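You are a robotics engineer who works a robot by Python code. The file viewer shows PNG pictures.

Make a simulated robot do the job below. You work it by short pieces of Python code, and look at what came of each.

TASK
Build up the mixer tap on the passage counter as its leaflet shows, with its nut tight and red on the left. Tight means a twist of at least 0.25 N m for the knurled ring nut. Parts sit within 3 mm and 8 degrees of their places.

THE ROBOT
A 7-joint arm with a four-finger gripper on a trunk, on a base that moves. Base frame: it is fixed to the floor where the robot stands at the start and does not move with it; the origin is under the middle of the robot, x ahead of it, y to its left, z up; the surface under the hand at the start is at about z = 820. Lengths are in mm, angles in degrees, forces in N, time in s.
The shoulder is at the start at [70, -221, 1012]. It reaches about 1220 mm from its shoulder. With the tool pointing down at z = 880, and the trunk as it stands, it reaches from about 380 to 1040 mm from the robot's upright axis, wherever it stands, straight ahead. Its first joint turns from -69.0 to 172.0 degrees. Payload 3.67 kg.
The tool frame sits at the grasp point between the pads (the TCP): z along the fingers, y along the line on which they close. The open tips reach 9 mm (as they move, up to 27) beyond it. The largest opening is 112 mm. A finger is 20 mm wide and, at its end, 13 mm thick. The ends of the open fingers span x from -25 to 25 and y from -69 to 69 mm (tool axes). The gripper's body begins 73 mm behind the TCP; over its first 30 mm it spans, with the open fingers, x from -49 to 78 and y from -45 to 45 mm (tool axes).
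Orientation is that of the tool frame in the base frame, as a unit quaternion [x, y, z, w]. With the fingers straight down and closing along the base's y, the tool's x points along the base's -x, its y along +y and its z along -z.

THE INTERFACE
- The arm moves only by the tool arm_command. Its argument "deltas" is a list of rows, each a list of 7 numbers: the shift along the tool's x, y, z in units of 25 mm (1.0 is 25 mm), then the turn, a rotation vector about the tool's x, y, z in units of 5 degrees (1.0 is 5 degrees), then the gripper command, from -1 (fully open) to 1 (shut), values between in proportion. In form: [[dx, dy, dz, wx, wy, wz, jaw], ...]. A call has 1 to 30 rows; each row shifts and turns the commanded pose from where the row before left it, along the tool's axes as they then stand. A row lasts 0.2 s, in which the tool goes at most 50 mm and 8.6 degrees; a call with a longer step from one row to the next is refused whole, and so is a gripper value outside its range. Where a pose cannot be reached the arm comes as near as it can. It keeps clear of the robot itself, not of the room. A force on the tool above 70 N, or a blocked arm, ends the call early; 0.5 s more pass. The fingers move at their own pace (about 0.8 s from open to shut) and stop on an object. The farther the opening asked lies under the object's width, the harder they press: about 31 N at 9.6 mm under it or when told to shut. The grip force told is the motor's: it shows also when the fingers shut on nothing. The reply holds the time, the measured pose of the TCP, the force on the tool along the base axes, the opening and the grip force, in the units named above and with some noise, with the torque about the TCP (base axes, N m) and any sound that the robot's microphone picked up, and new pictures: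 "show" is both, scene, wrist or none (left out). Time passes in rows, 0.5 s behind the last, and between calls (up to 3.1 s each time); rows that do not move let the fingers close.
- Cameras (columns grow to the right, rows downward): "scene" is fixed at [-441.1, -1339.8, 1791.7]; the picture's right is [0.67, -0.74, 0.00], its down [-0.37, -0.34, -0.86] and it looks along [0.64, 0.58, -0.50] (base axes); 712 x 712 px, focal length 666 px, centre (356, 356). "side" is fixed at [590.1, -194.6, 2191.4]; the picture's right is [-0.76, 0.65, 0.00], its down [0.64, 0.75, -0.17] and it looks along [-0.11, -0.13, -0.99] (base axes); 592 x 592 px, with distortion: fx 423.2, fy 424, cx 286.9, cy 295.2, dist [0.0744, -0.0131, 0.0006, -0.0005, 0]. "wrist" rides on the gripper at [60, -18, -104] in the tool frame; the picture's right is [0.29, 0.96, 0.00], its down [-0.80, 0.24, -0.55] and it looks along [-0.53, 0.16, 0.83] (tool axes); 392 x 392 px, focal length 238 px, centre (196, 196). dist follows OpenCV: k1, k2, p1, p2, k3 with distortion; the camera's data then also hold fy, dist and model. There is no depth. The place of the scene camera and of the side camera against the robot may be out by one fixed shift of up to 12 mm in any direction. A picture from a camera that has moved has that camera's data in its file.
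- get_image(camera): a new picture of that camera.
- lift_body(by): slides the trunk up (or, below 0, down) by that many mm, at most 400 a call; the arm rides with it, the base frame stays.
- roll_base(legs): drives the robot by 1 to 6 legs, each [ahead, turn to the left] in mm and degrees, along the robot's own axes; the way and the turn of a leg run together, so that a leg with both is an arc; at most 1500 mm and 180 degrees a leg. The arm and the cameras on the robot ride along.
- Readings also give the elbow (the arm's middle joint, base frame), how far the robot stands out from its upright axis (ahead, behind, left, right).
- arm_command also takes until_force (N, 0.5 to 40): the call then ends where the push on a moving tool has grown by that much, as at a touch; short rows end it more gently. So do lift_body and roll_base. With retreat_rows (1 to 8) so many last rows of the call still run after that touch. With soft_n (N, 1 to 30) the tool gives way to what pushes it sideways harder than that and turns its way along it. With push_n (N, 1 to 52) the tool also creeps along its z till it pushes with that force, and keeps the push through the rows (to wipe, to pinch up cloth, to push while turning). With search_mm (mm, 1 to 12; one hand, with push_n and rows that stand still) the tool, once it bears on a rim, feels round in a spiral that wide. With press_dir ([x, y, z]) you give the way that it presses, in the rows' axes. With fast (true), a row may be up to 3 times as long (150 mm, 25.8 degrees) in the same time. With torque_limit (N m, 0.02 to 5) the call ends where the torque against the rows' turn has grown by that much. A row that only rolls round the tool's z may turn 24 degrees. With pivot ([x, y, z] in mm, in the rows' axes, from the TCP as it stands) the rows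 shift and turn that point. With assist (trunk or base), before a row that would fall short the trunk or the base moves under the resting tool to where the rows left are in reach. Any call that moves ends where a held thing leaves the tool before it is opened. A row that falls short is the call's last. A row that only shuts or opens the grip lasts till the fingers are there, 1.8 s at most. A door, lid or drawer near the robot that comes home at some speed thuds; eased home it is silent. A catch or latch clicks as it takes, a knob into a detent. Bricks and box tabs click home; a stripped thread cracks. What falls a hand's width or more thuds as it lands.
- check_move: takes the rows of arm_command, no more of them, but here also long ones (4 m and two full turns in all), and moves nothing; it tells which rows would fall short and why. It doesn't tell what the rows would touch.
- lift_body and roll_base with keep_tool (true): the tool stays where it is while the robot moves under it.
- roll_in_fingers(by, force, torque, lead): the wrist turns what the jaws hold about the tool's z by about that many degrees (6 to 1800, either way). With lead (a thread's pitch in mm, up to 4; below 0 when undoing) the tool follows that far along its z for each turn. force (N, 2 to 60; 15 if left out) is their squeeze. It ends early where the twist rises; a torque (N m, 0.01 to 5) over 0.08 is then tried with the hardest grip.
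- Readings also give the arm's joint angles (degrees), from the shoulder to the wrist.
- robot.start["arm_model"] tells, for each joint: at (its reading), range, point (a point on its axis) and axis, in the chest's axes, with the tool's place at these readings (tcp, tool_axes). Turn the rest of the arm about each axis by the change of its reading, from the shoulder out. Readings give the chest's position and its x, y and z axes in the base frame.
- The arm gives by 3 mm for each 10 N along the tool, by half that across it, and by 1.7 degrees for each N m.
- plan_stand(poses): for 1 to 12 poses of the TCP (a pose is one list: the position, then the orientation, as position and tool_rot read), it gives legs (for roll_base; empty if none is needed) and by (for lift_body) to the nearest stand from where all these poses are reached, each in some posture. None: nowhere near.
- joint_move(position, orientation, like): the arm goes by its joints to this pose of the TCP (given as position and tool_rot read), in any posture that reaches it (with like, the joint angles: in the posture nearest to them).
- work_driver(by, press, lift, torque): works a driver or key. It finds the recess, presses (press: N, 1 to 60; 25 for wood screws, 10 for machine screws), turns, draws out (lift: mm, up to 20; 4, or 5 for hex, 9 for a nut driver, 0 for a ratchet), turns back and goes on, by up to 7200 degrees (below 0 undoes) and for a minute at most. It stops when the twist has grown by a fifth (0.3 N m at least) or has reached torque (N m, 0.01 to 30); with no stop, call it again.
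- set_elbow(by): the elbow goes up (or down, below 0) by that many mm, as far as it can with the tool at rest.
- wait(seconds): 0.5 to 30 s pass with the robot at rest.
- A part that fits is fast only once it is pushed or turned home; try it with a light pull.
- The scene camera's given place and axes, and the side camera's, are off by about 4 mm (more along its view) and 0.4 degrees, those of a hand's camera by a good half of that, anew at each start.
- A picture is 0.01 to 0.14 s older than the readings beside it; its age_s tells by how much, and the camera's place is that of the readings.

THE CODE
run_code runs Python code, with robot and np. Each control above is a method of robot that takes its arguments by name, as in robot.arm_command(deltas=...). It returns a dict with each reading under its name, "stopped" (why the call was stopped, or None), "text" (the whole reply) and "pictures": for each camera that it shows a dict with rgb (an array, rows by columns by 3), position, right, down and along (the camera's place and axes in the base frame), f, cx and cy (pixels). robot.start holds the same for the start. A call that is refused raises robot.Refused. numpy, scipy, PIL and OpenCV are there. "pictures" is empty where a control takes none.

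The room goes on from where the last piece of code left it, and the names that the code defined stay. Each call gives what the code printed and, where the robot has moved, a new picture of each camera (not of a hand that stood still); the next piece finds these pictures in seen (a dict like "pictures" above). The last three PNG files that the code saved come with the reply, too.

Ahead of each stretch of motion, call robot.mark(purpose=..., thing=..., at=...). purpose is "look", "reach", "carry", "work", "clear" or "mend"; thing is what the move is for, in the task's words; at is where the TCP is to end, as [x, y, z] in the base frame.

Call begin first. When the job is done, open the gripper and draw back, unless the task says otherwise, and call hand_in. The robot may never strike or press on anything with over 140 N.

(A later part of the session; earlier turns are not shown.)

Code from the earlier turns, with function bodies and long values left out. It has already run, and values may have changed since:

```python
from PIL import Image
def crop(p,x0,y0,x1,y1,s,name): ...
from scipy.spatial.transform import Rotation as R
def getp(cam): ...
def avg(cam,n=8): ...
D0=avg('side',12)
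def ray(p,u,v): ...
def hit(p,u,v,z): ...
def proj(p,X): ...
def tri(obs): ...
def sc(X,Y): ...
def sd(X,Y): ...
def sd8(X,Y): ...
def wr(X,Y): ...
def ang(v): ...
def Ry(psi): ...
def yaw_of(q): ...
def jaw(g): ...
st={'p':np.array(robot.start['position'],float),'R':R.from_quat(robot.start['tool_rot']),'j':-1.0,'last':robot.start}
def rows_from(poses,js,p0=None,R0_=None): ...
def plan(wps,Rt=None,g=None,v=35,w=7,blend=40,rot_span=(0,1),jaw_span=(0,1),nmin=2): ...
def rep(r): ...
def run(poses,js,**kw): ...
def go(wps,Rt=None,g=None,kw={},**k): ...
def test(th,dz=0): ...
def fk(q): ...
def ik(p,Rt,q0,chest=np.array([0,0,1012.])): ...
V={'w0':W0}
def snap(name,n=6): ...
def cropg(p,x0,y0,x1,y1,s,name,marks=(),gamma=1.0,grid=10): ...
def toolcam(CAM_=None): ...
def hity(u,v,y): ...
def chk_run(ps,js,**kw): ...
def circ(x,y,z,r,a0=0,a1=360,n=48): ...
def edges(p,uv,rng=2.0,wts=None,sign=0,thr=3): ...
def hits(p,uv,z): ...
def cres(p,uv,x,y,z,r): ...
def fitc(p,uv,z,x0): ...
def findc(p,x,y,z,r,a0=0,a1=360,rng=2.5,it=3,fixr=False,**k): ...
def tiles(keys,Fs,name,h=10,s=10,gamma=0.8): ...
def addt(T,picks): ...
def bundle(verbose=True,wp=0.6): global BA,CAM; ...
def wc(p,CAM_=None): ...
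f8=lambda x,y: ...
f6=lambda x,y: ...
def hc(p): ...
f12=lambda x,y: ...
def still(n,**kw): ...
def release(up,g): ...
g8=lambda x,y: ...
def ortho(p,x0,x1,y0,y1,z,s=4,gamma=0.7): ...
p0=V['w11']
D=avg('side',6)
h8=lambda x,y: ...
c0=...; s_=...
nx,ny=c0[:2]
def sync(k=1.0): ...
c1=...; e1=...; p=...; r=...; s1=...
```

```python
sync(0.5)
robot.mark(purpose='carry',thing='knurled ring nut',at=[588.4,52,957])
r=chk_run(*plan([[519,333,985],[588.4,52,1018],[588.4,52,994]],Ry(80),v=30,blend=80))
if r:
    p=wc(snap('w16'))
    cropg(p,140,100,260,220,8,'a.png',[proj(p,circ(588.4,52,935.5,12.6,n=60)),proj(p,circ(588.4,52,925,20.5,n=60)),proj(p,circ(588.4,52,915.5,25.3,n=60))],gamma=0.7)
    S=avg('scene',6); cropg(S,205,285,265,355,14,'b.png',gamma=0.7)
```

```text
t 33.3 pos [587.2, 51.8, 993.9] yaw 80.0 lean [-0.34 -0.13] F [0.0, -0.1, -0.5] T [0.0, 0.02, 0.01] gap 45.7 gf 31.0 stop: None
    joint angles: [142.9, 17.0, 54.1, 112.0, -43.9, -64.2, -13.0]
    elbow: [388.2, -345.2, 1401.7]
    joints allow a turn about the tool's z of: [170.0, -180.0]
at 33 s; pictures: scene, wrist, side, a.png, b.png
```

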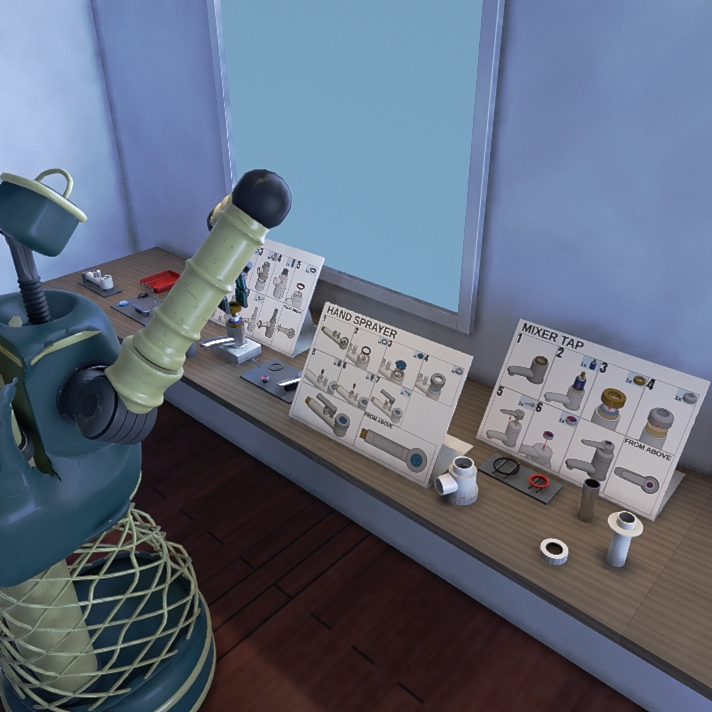

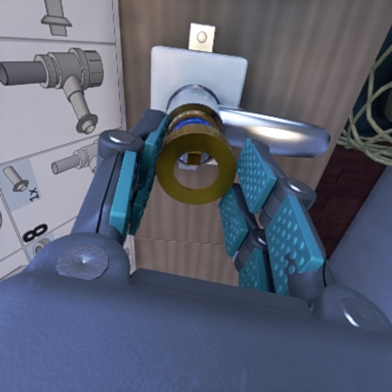

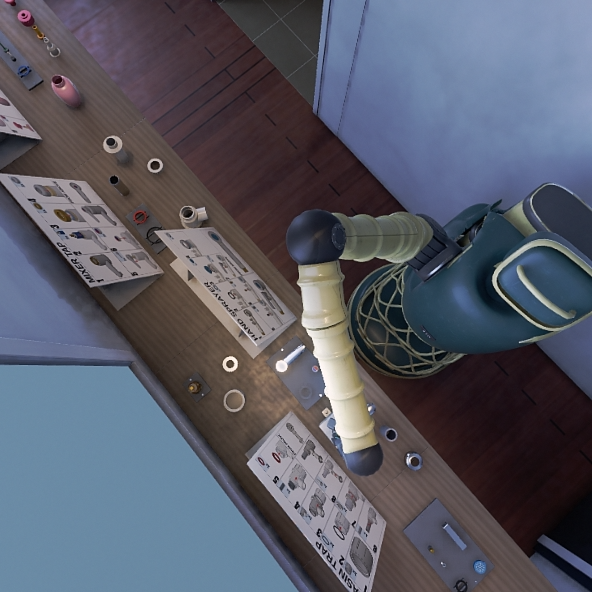

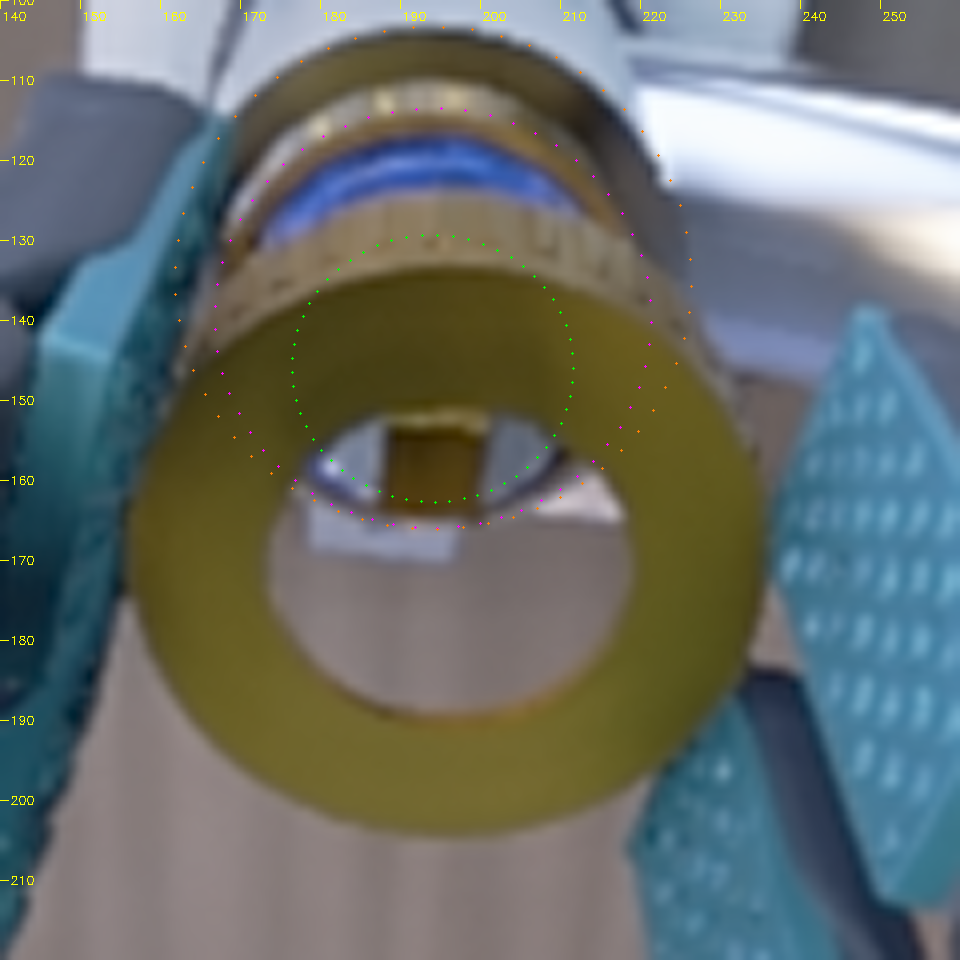

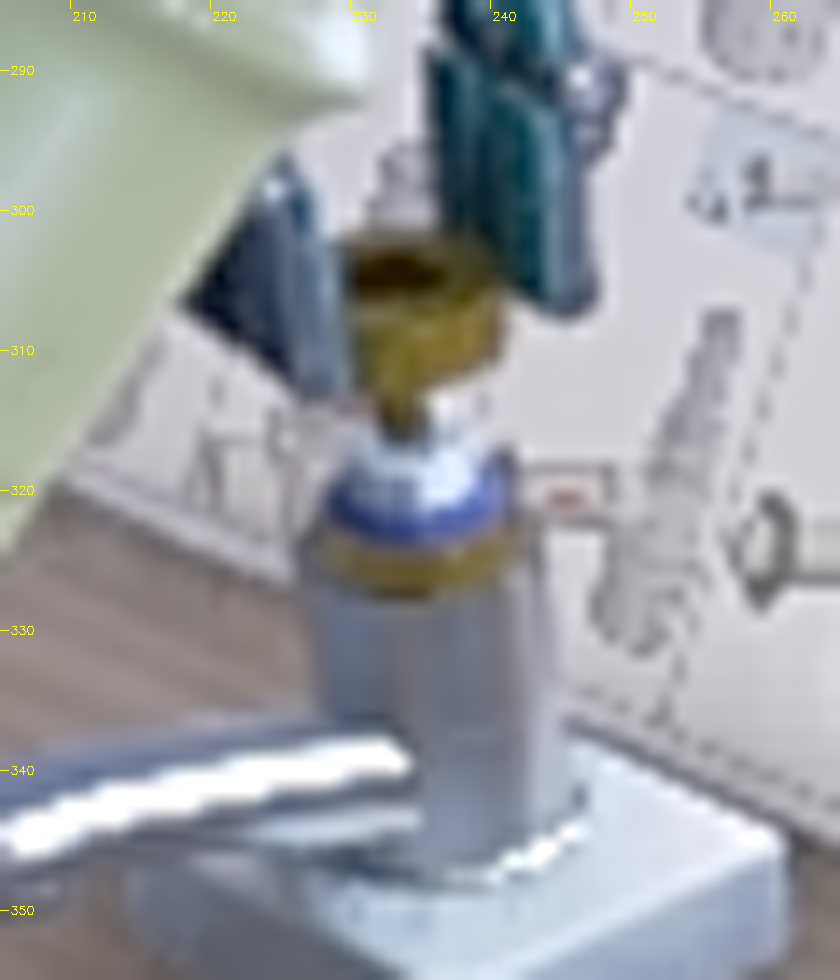

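```python
sync(0.9)
AX=np.array([588.5,52.1])
ps=[(np.r_[AX,z],Ry(80)) for z in np.r_[np.arange(990,962,-4.5),np.arange(961,948,-1.5)]]
r=run(ps,[st['j']]*len(ps),until_force=4)
p=wc(snap('w17'))
def look(p,name='a.png',extra=()):
    cropg(p,140,100,260,220,8,name,[proj(p,circ(*AX,935.5,12.6,n=40)),proj(p,circ(*AX,915.5,25.1,n=60)),*extra],gamma=0.7)
    S=avg('scene',6); cropg(S,205,285,265,355,14,'b.png',gamma=0.7)
look(p)
```

```text
t 36.7 pos [588.3, 52.8, 955.3] yaw 80.0 lean [0.01 0.16] F [-0.4, 0.9, 0.8] T [0.04, 0.01, -0.01] gap 45.7 gf 31.1 stop: stopped in row 14: the force on the tool changed by as much as was asked; the commanded pose now lies on the row's line, as far along as the tool got
    joint angles: [141.4, 15.9, 51.9, 113.8, -46.1, -59.7, -11.9]
    elbow: [405.2, -339.5, 1393.8]
    joints allow a turn about the tool's z of: [170.0, -180.0]
    stopped in row 14: the force on the tool changed by as much as was asked; the commanded pose now lies on the row's line, as far along as the tool got
at 37 s; pictures: scene, wrist, side, a.png, b.png
```

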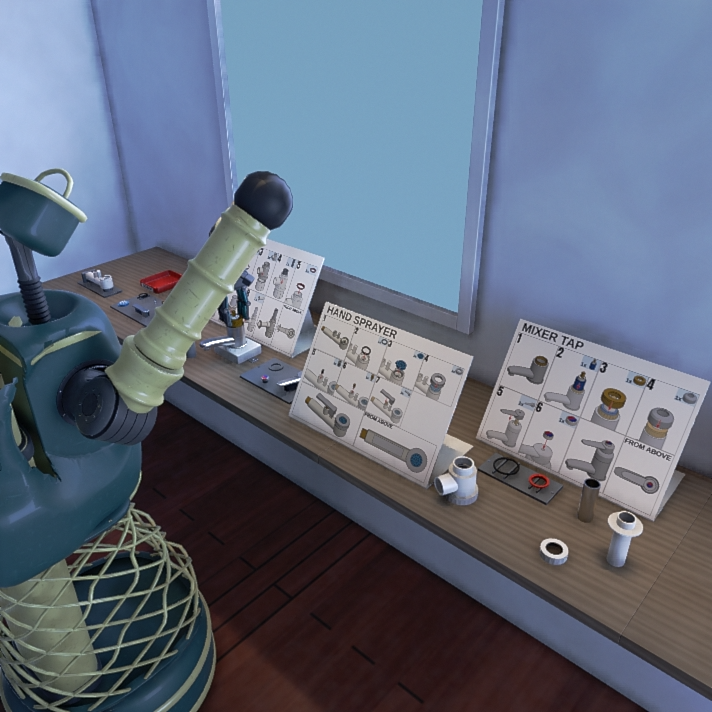

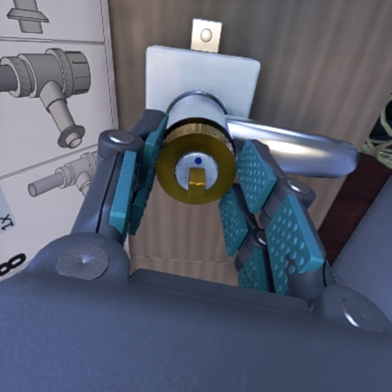

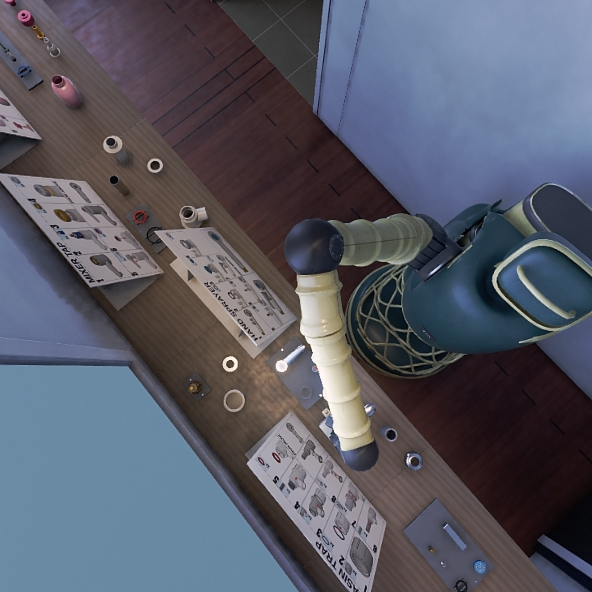

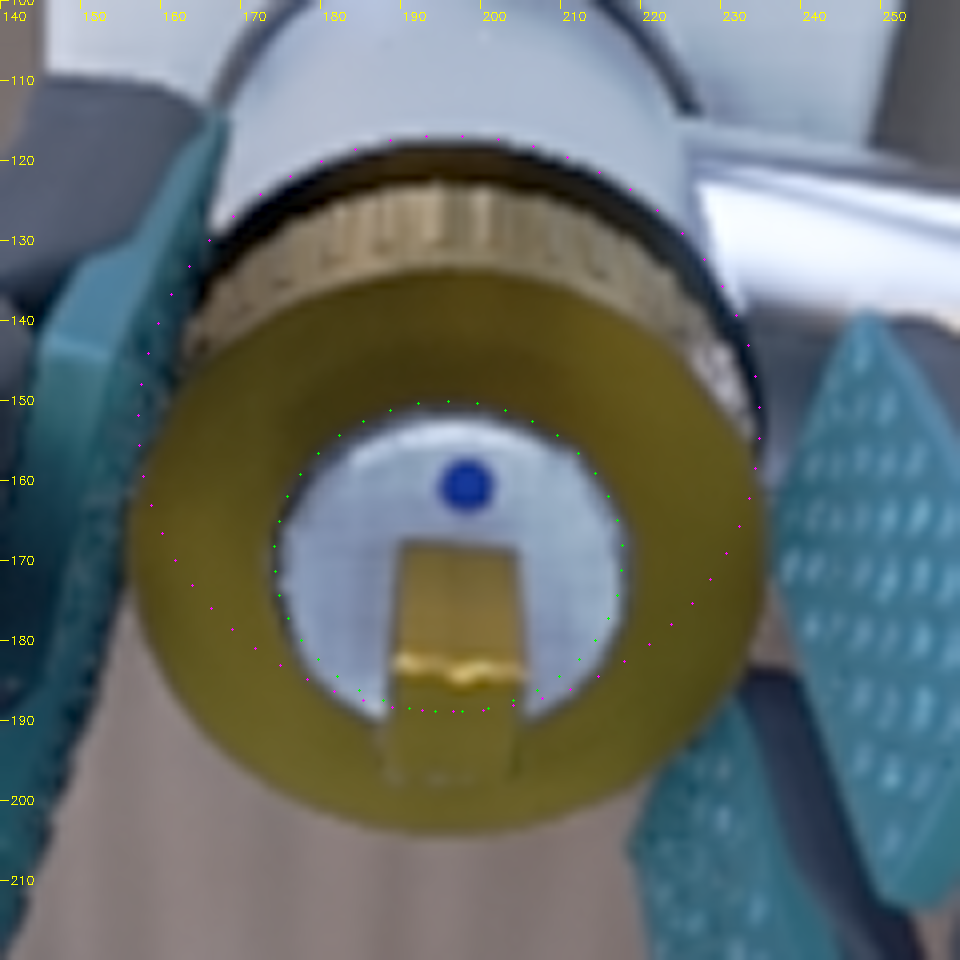

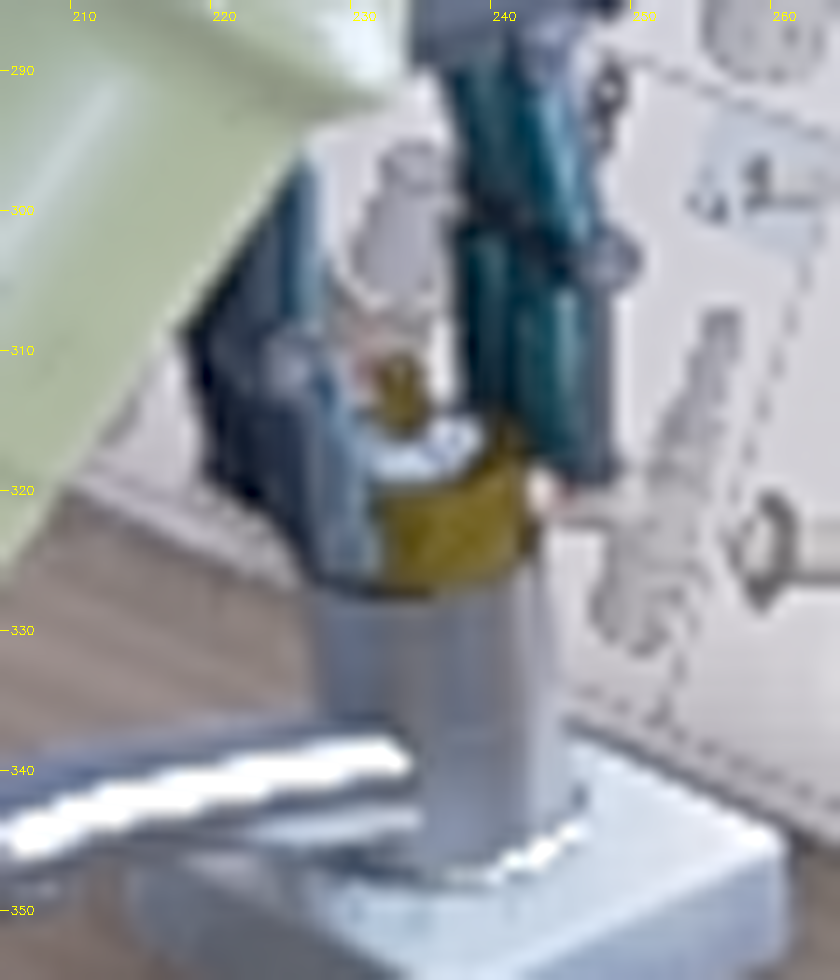

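```python
robot.mark(purpose='work',thing='knurled ring nut',at=[588.4,52.4,951])
rows=[[0,0,0,0,0,a/5,st['j']] for a in [8,14,18,18,18,18,18,18,14,6]]
print(robot.check_move(deltas=rows)['text'])
r=robot.arm_command(deltas=rows,push_n=5,torque_limit=0.25); rep(r); sync()
p=wc(snap('w18')); look(p)
```

```text
every row is in reach
t 39.4 pos [589.3, 53.3, 953.4] yaw -70.4 lean [0.33 0.47] F [-0.3, 5.3, 3.8] T [0.15, 0.1, 0.01] gap 45.7 gf 30.9 stop: None
    joint angles: [163.1, -12.5, 24.0, 114.0, 6.1, -45.1, 92.7]
    elbow: [249.2, -94.4, 1484.8]
    joints allow a turn about the tool's z of: [10.0, -330.0]
at 39 s; pictures: scene, wrist, side, a.png, b.png
```

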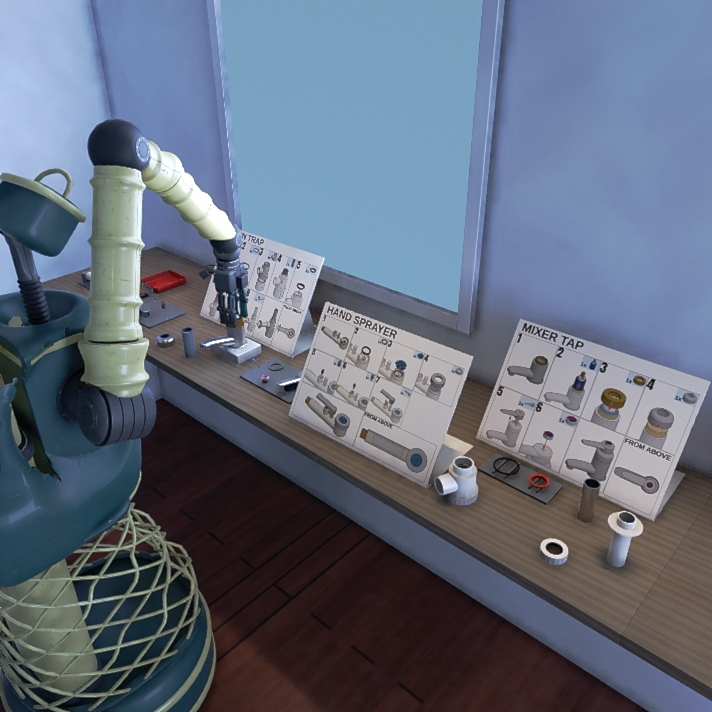

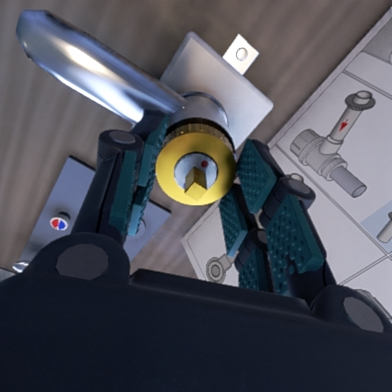

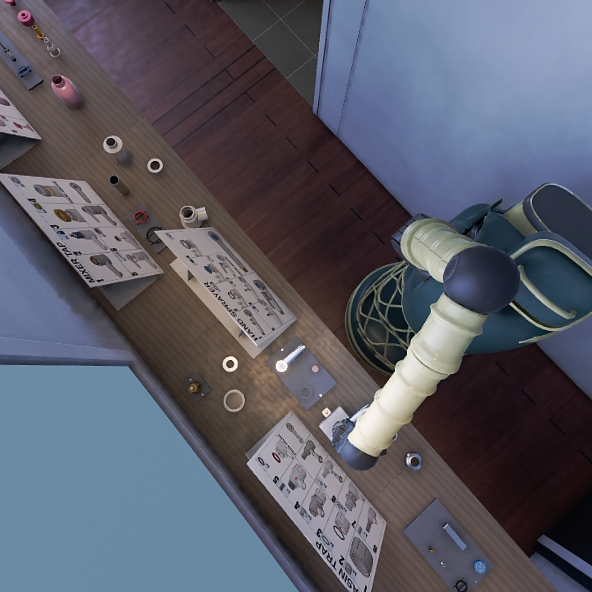

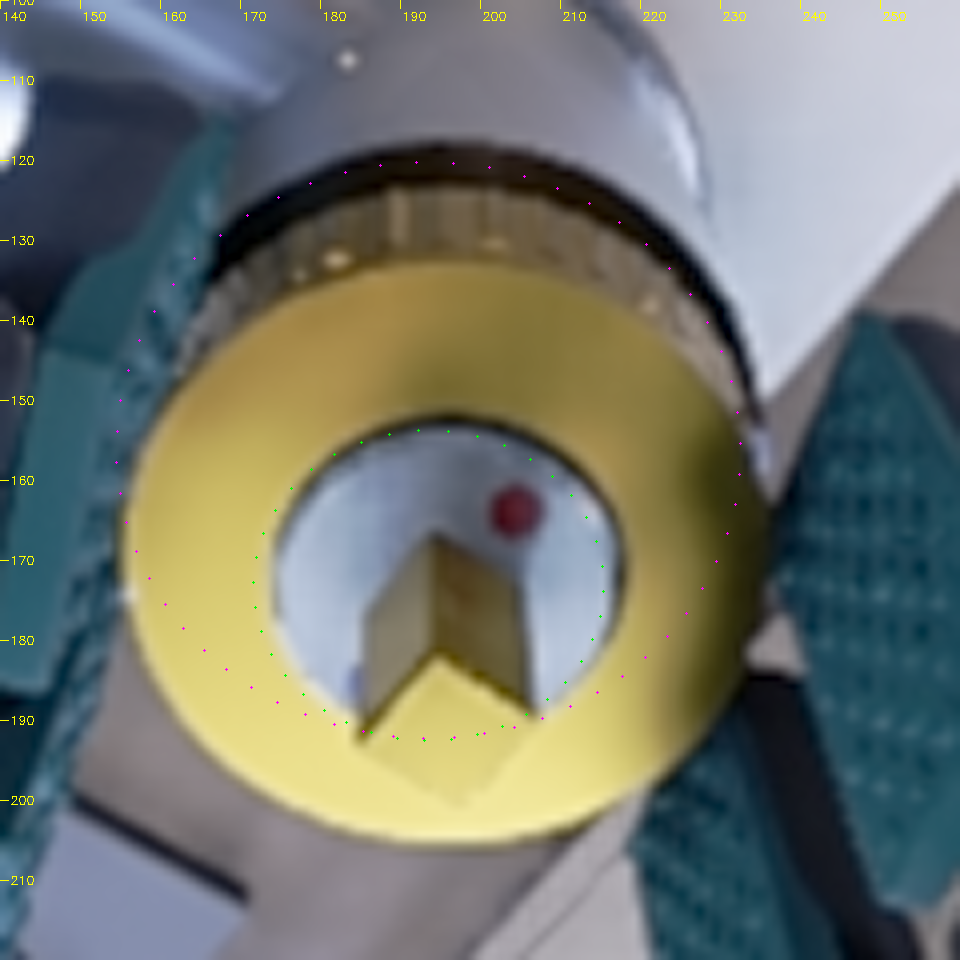

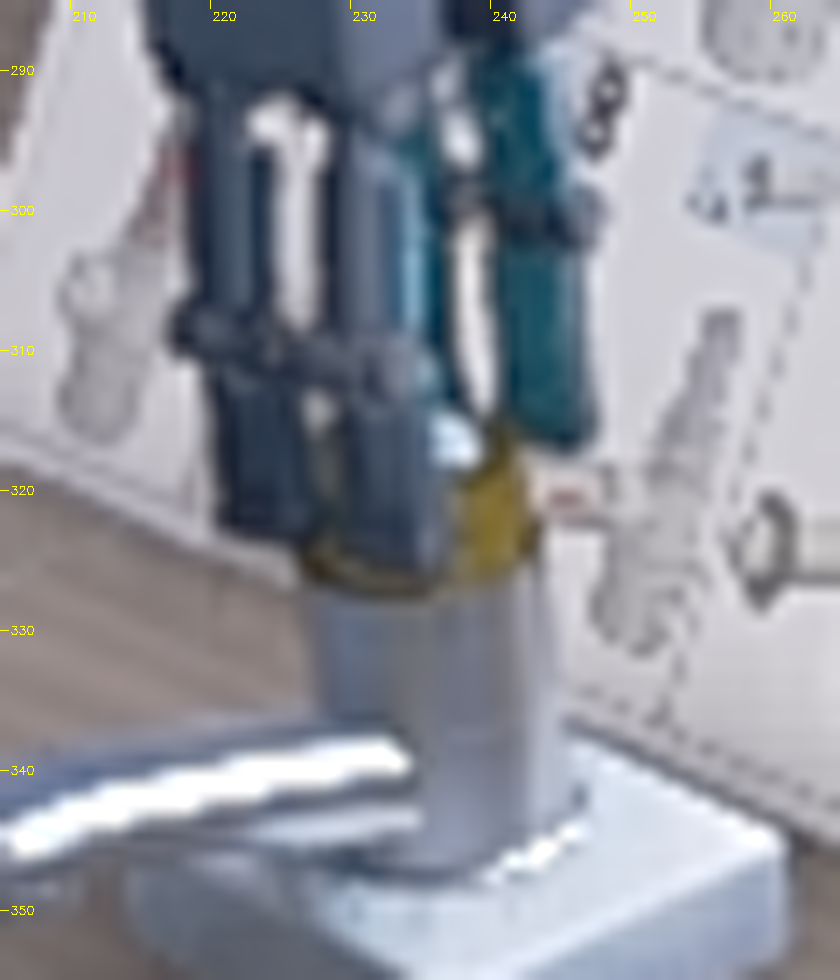

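```python
r=robot.roll_in_fingers(by=1260,force=18,torque=0.45,lead=1.8); rep(r); sync(); print(r['text'])
st['j']=jaw(r['finger_gap'])
p=wc(snap('w19')); look(p)
```

```text
t 90.5 pos [588.8, 52.3, 950.4] yaw 124.2 lean [ 0.36 -0.06] F [-0.4, -0.4, -0.5] T [0.0, -0.02, 0.01] gap 68.2 gf 0.0 stop: the twist at the wrist rose to the torque asked for
    mean force: [0.14, 0.12, -0.14]
    joint angles: [138.4, 17.5, 55.0, 113.9, -50.1, -62.0, -52.9]
    elbow: [421.0, -348.5, 1376.8]
    fingers rolled: 943.0
    strokes: 8
    stopped: the twist at the wrist rose to the torque asked for
time: 90.5
position: [588.8, 52.3, 950.4]
tool_rot: [0.884, -0.468, 0.003, -0.001]
contact_force: [-0.4, -0.4, -0.5]
mean force: [0.14, 0.12, -0.14]
torque: [0.0, -0.02, 0.01]
finger_gap: 68.2
grip_force: 0.0
joint angles: [138.4, 17.5, 55.0, 113.9, -50.1, -62.0, -52.9]
elbow: [421.0, -348.5, 1376.8]
trunk travel left (down, up): [-460.0, 380.0]
robot x, y, heading: [-0.5, 1.3, 0.2]
stands out: [663.0, 280.0, 300.0, 436.0]
chest position: [0.6, 0.0, 1011.6]
chest axes: [[1.0, 0.0, -0.0001], [0.0, 1.0, 0.0002], [0.0001, -0.0002, 1.0]]
fingers rolled: 943.0
strokes: 8
stopped: the twist at the wrist rose to the torque asked for
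at 91 s; pictures: scene, wrist, side, a.png, b.png
```

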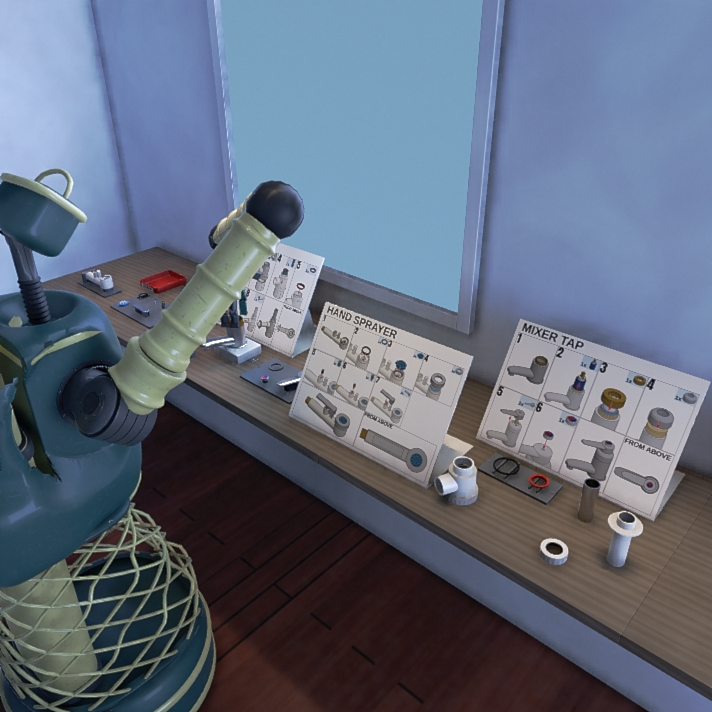

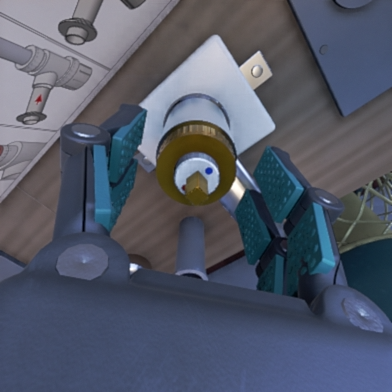

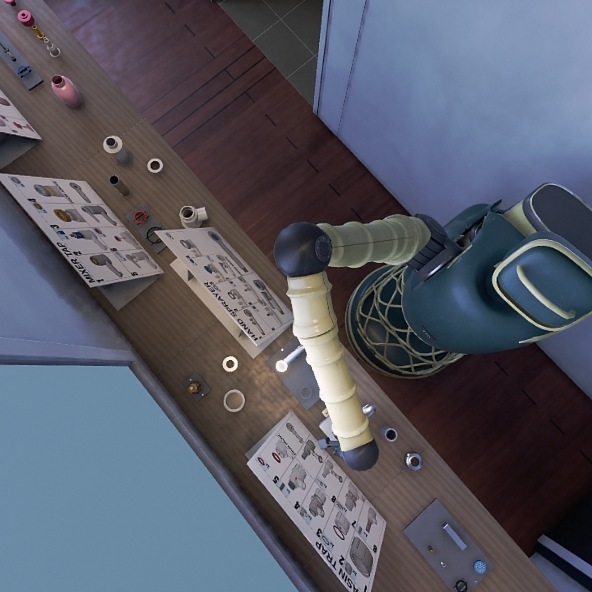

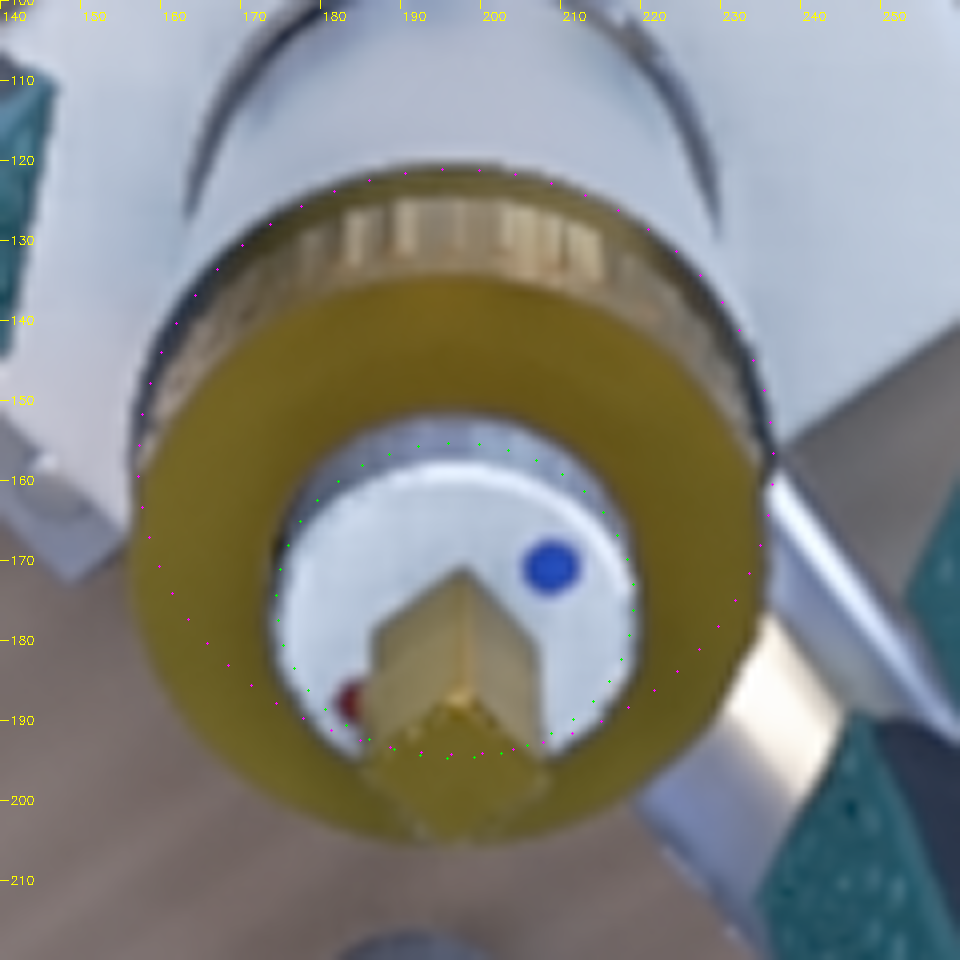

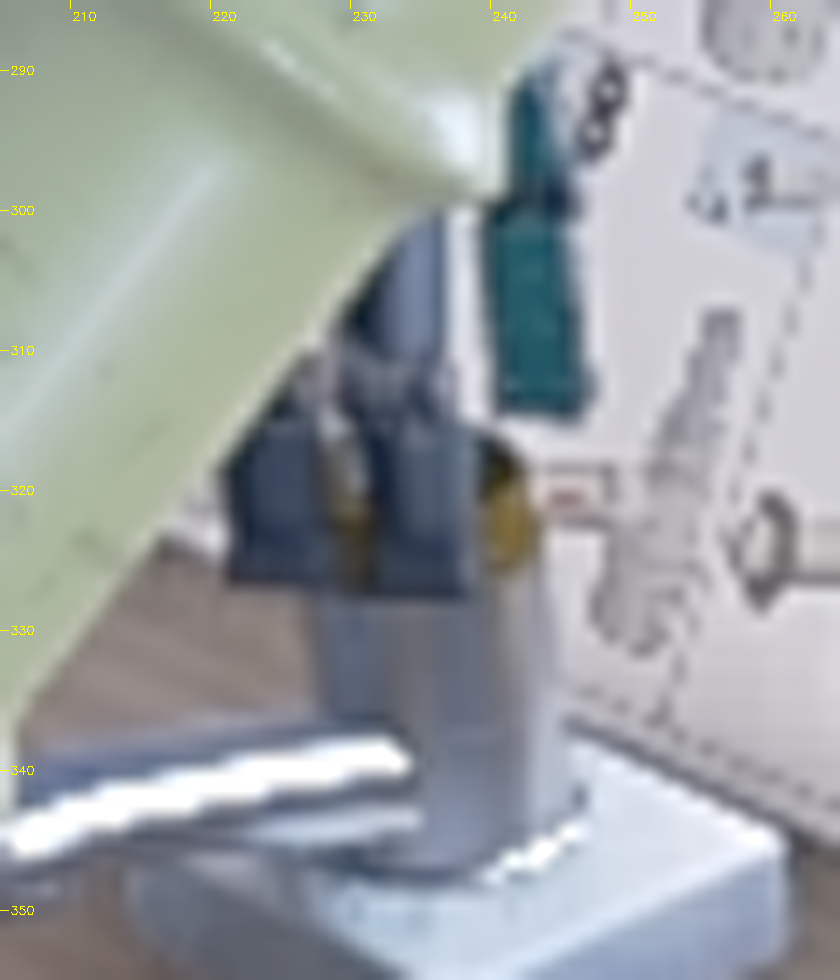

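```python
p=wc(V['w9']); k9=lambda x,y:(260+x/9,y/9)
print(fitc(p,np.array([k9(402,340),k9(440,470),k9(540,522),k9(700,440),k9(808,220),k9(770,95),k9(660,50),k9(500,125)]),843,[483,257,14]))
print(fitc(p,np.array([k9(104,370),k9(140,170),k9(230,20),k9(137,535),k9(230,635)]),819.5,[483,257,26]))
robot.mark(purpose='reach',thing='cover cap',at=[483,258,851])
r=chk_run(*plan([[588.6,52.3,1012],[500,225,995],[483,258,900]],Ry(105),g=72,v=30,blend=45))
if r:
    p=wc(snap('w20')); cropg(p,140,80,260,200,8,'a.png',gamma=0.75)
    S=avg('scene',6); cropg(S,205,285,265,355,14,'b.png',gamma=0.7)
```

```text
(array([481.37244137, 258.51424507,  12.94321922]), np.float64(0.3087126270420741))
(array([482.52229341, 257.85620012,  25.69638395]), np.float64(0.17027346526757017))
t 93.8 pos [482.5, 257.2, 898.7] yaw 105.3 lean [-0.05 -0.25] F [0.4, -0.6, 0.3] T [0.07, -0.02, 0.0] gap 70.8 gf 0.0 stop: None
    joint angles: [141.4, -7.2, 59.6, 108.8, -38.9, -51.3, -23.5]
    elbow: [402.1, -124.9, 1399.0]
    joints allow a turn about the tool's z of: [50.0, -170.0]
at 94 s; pictures: scene, wrist, side, a.png, b.png
```

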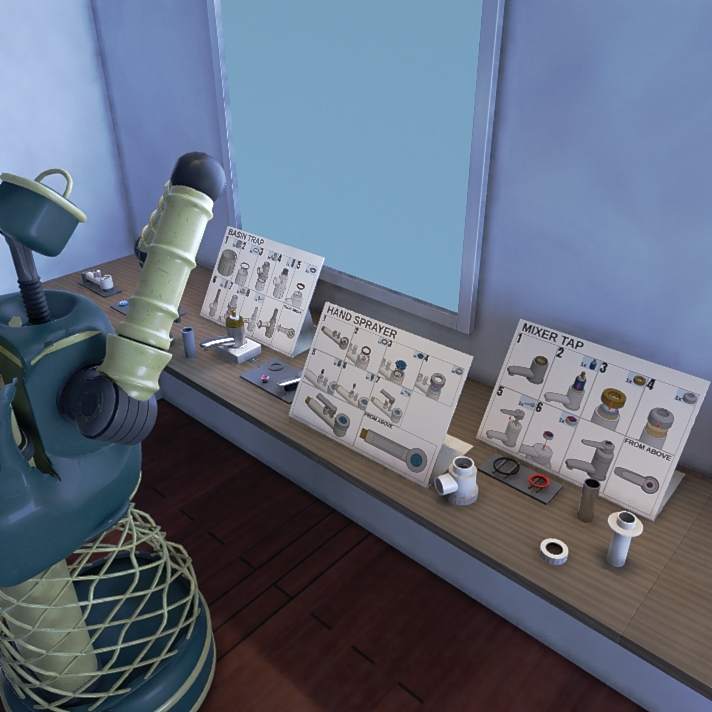

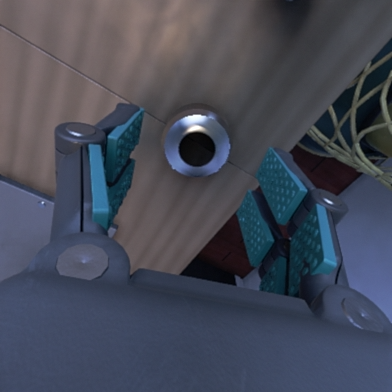

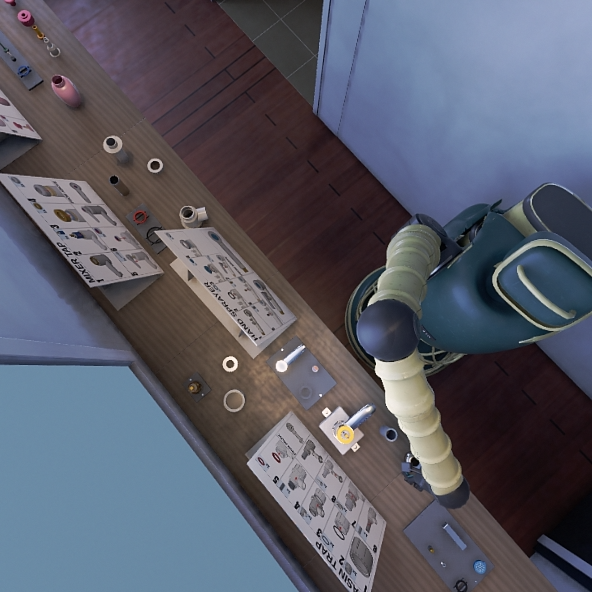

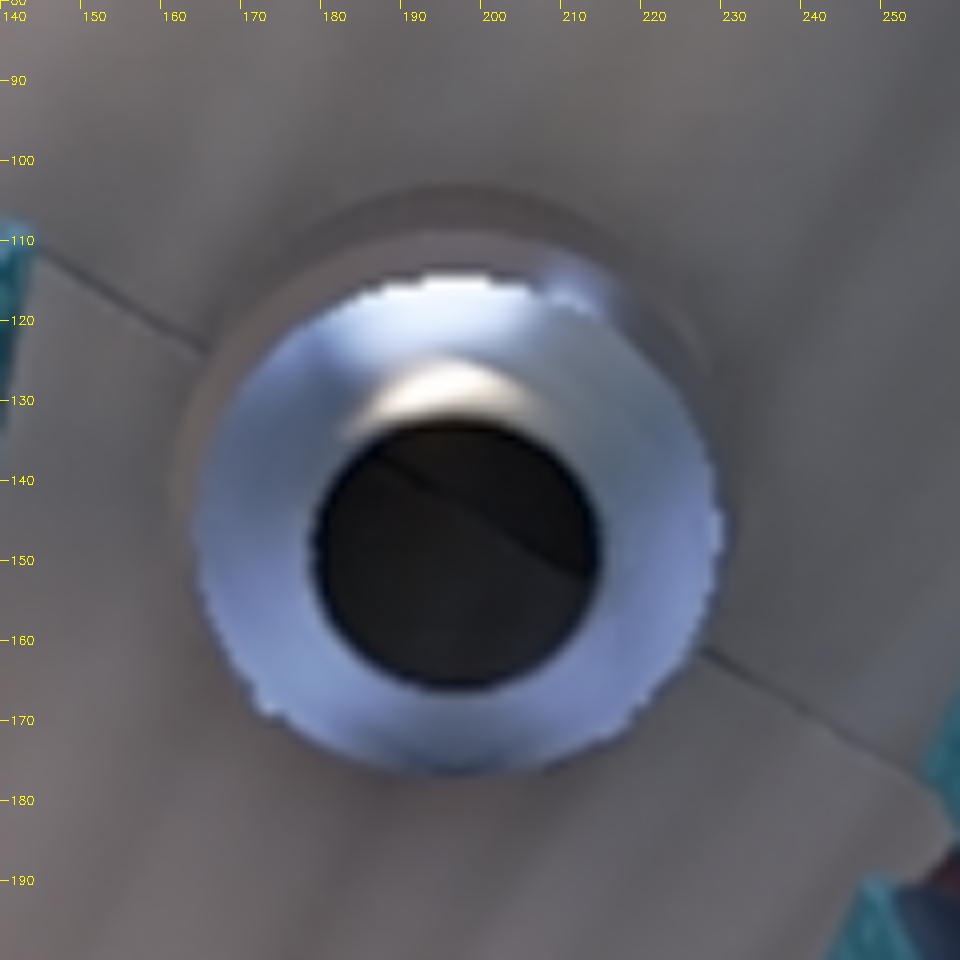

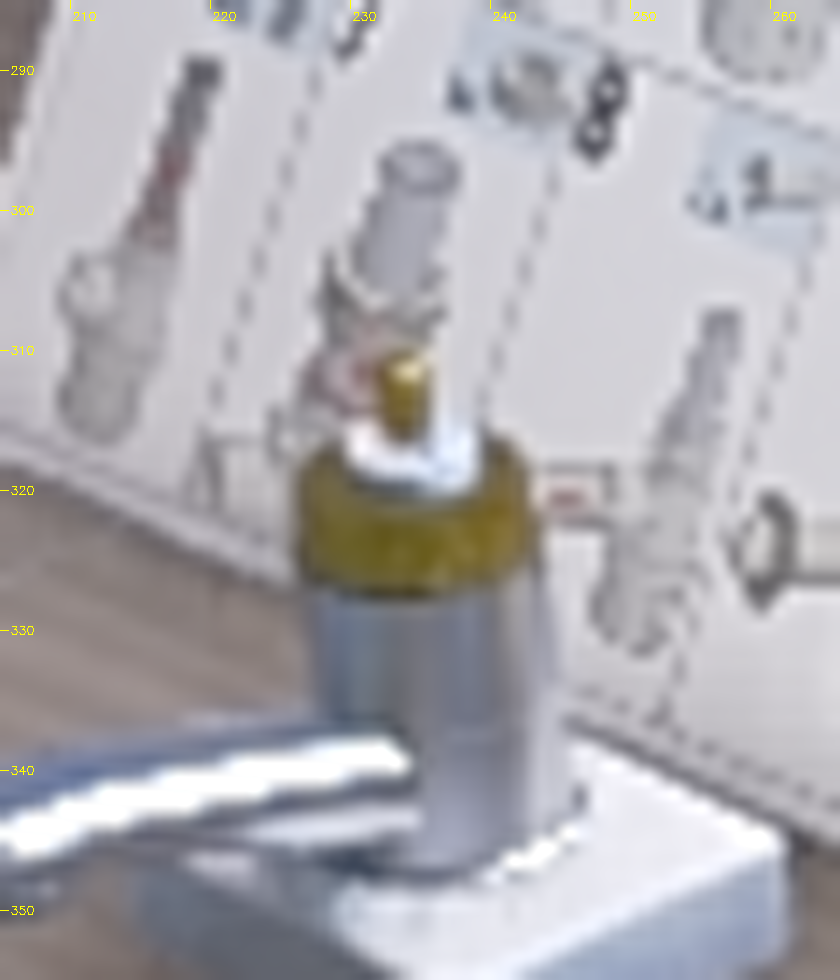

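```python
e1,c1,s1=findc(p,482.5,257.8,842,13,wts=[1,1,1],sign=1); print(c1,s1)
e3,c3,s3=findc(p,482.5,257.8,819.5,25.7,a0=260,a1=345,fixr=True,wts=[1,1,1],sign=1); print(c3,s3)
sync(0.7)
cx_,cy_=(c1[:2]+c3[:2])/2
r=run(*plan([[cx_,cy_,850.5]],Ry(105),g=63,v=6),until_force=5)
p=wc(snap('w21',3))
e1,c1,s1=findc(p,cx_,cy_,842,13,wts=[1,1,1],sign=1); print(c1,s1)
if not r['stopped'] and s1<0.5 and np.hypot(c1[0]-r['position'][0],c1[1]-r['position'][1])<2.5:
    r=run([(st['p'],st['R'])]*2,[jaw(51),jaw(37)])
    p=snap('w22'); p=hc(p)
    e1,c1,s1=findc(p,0,0,842-r['position'][2],13,wts=[1,1,1],sign=1); print(c1,s1)
cropg(p,140,100,260,220,8,'a.png',[e1],gamma=0.7)
```

```text
[480.99 258.29  13.21] 0.27
[481.85 257.02  25.7 ] 0.13
t 96.5 pos [481.7, 257.7, 850.2] yaw 105.4 lean [0.32 0.04] F [-0.1, -0.5, 0.5] T [-0.04, 0.01, -0.02] gap 64.8 gf 0.0 stop: None
    joint angles: [139.1, -9.6, 57.3, 110.0, -41.9, -46.5, -21.2]
    elbow: [419.1, -104.6, 1383.6]
    joints allow a turn about the tool's z of: [30.0, -170.0]
[481.01 258.15  13.27] 0.16
t 97.5 pos [482.0, 257.7, 850.1] yaw 105.4 lean [0.32 0.04] F [-0.6, -0.3, -0.1] T [0.01, 0.01, 0.02] gap 50.8 gf 30.5 stop: None
    mean force: [-0.05, -0.15, 0.14]
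    joint angles: [139.1, -9.6, 57.2, 110.0, -41.9, -46.4, -21.2]
    elbow: [419.1, -104.6, 1383.6]
    joints allow a turn about the tool's z of: [30.0, -170.0]
[ 0.53  0.13 13.28] 0.17
at 98 s; pictures: scene, wrist, side, a.png
```

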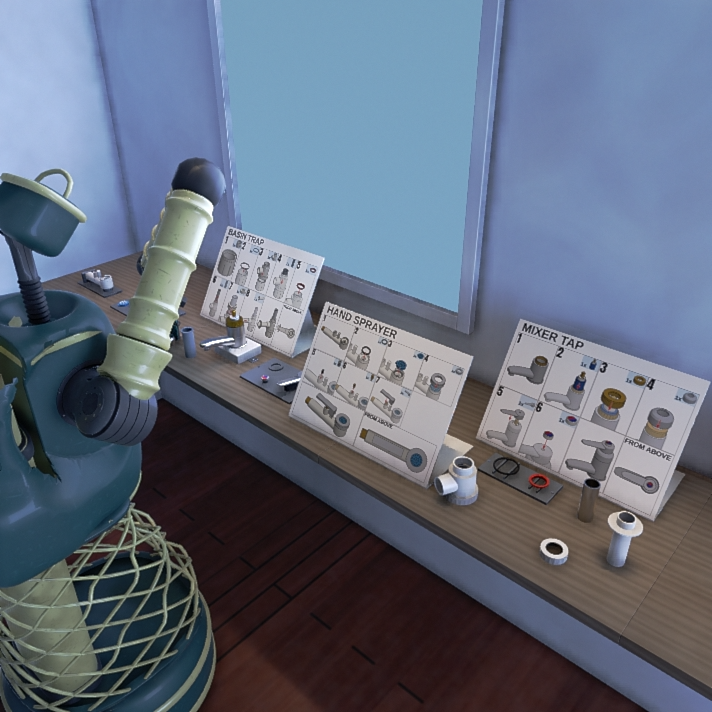

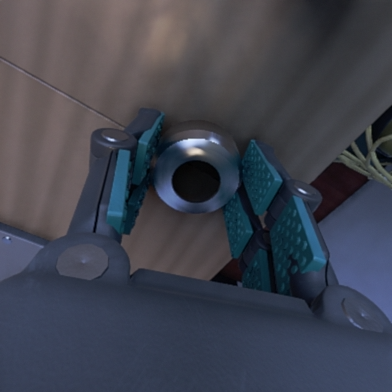

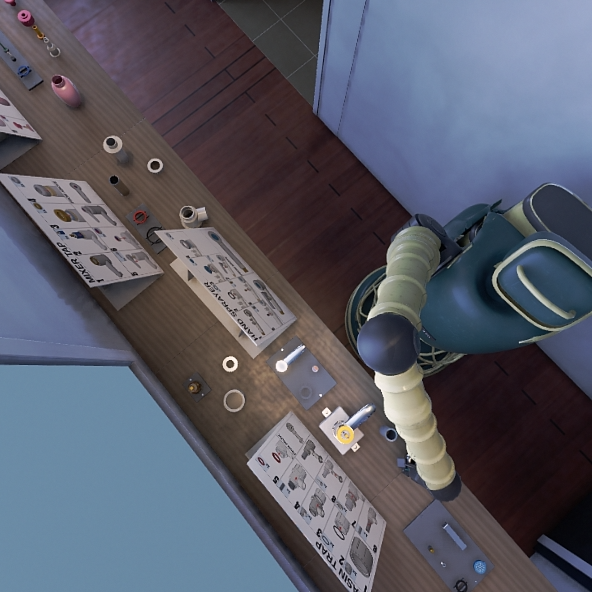

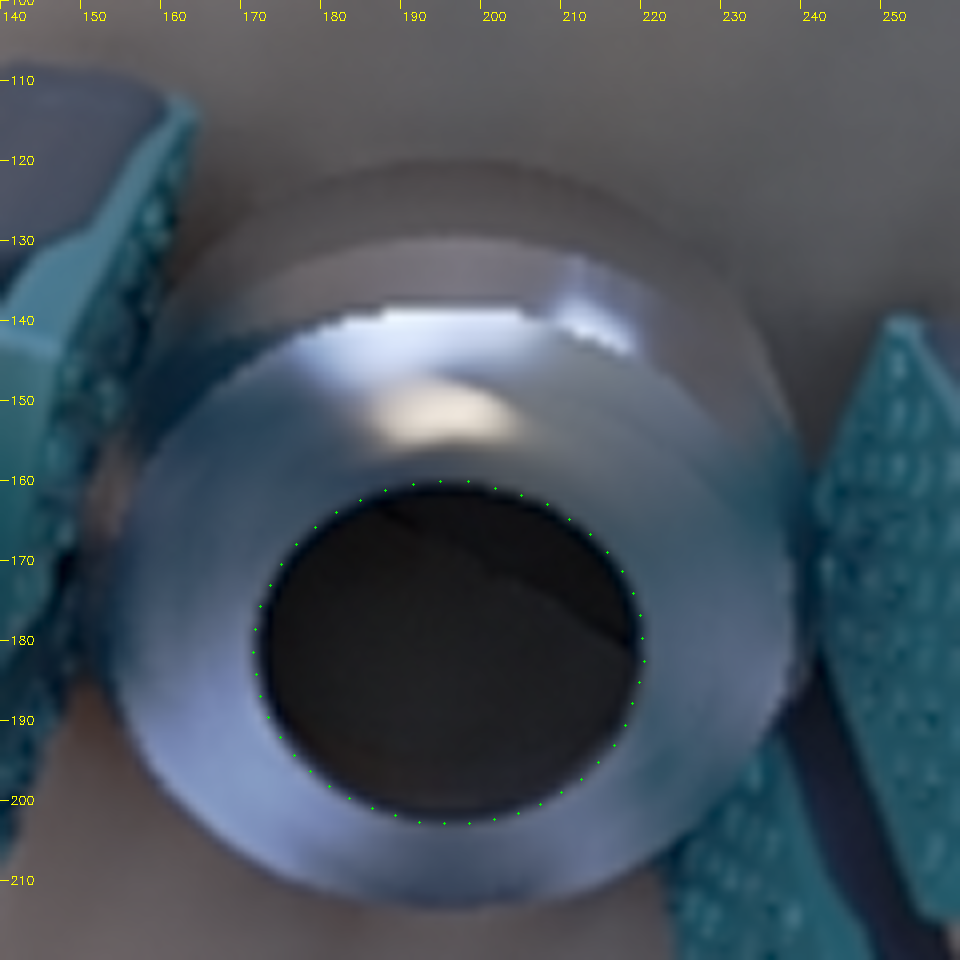

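```python
sync(0.5)
robot.mark(purpose='carry',thing='cover cap',at=[588.5,52.1,946])
r=chk_run(*plan([[483,257,990],[588.5,52.1,1016],[588.5,52.1,988]],Ry(55),v=30,blend=70,rot_span=(0.25,1)))
if r:
    p=wc(snap('w23')); look(p,extra=[proj(p,circ(*AX,930.5,23.4,n=60))])
    print(findc(p,*AX,915.5,25.1,a0=190,a1=310,fixr=True)[1:])
    print(findc(hc(p),0,0,-7.2,13.2,wts=None)[1:])
```

```text
t 101.1 pos [587.8, 53.0, 987.8] yaw 54.8 lean [-0.2  -0.11] F [-0.2, 0.6, -0.2] T [-0.02, -0.03, 0.02] gap 50.8 gf 31.6 stop: None
    joint angles: [152.2, 8.4, 42.1, 112.3, -29.7, -55.3, -0.2]
    elbow: [335.7, -273.1, 1461.7]
    joints allow a turn about the tool's z of: [110.0, -200.0]
(array([588.55,  52.73,  25.1 ]), np.float64(0.17))
(array([ 0.05, -0.02, 13.33]), np.float64(0.43))
at 101 s; pictures: scene, wrist, side, a.png, b.png
```

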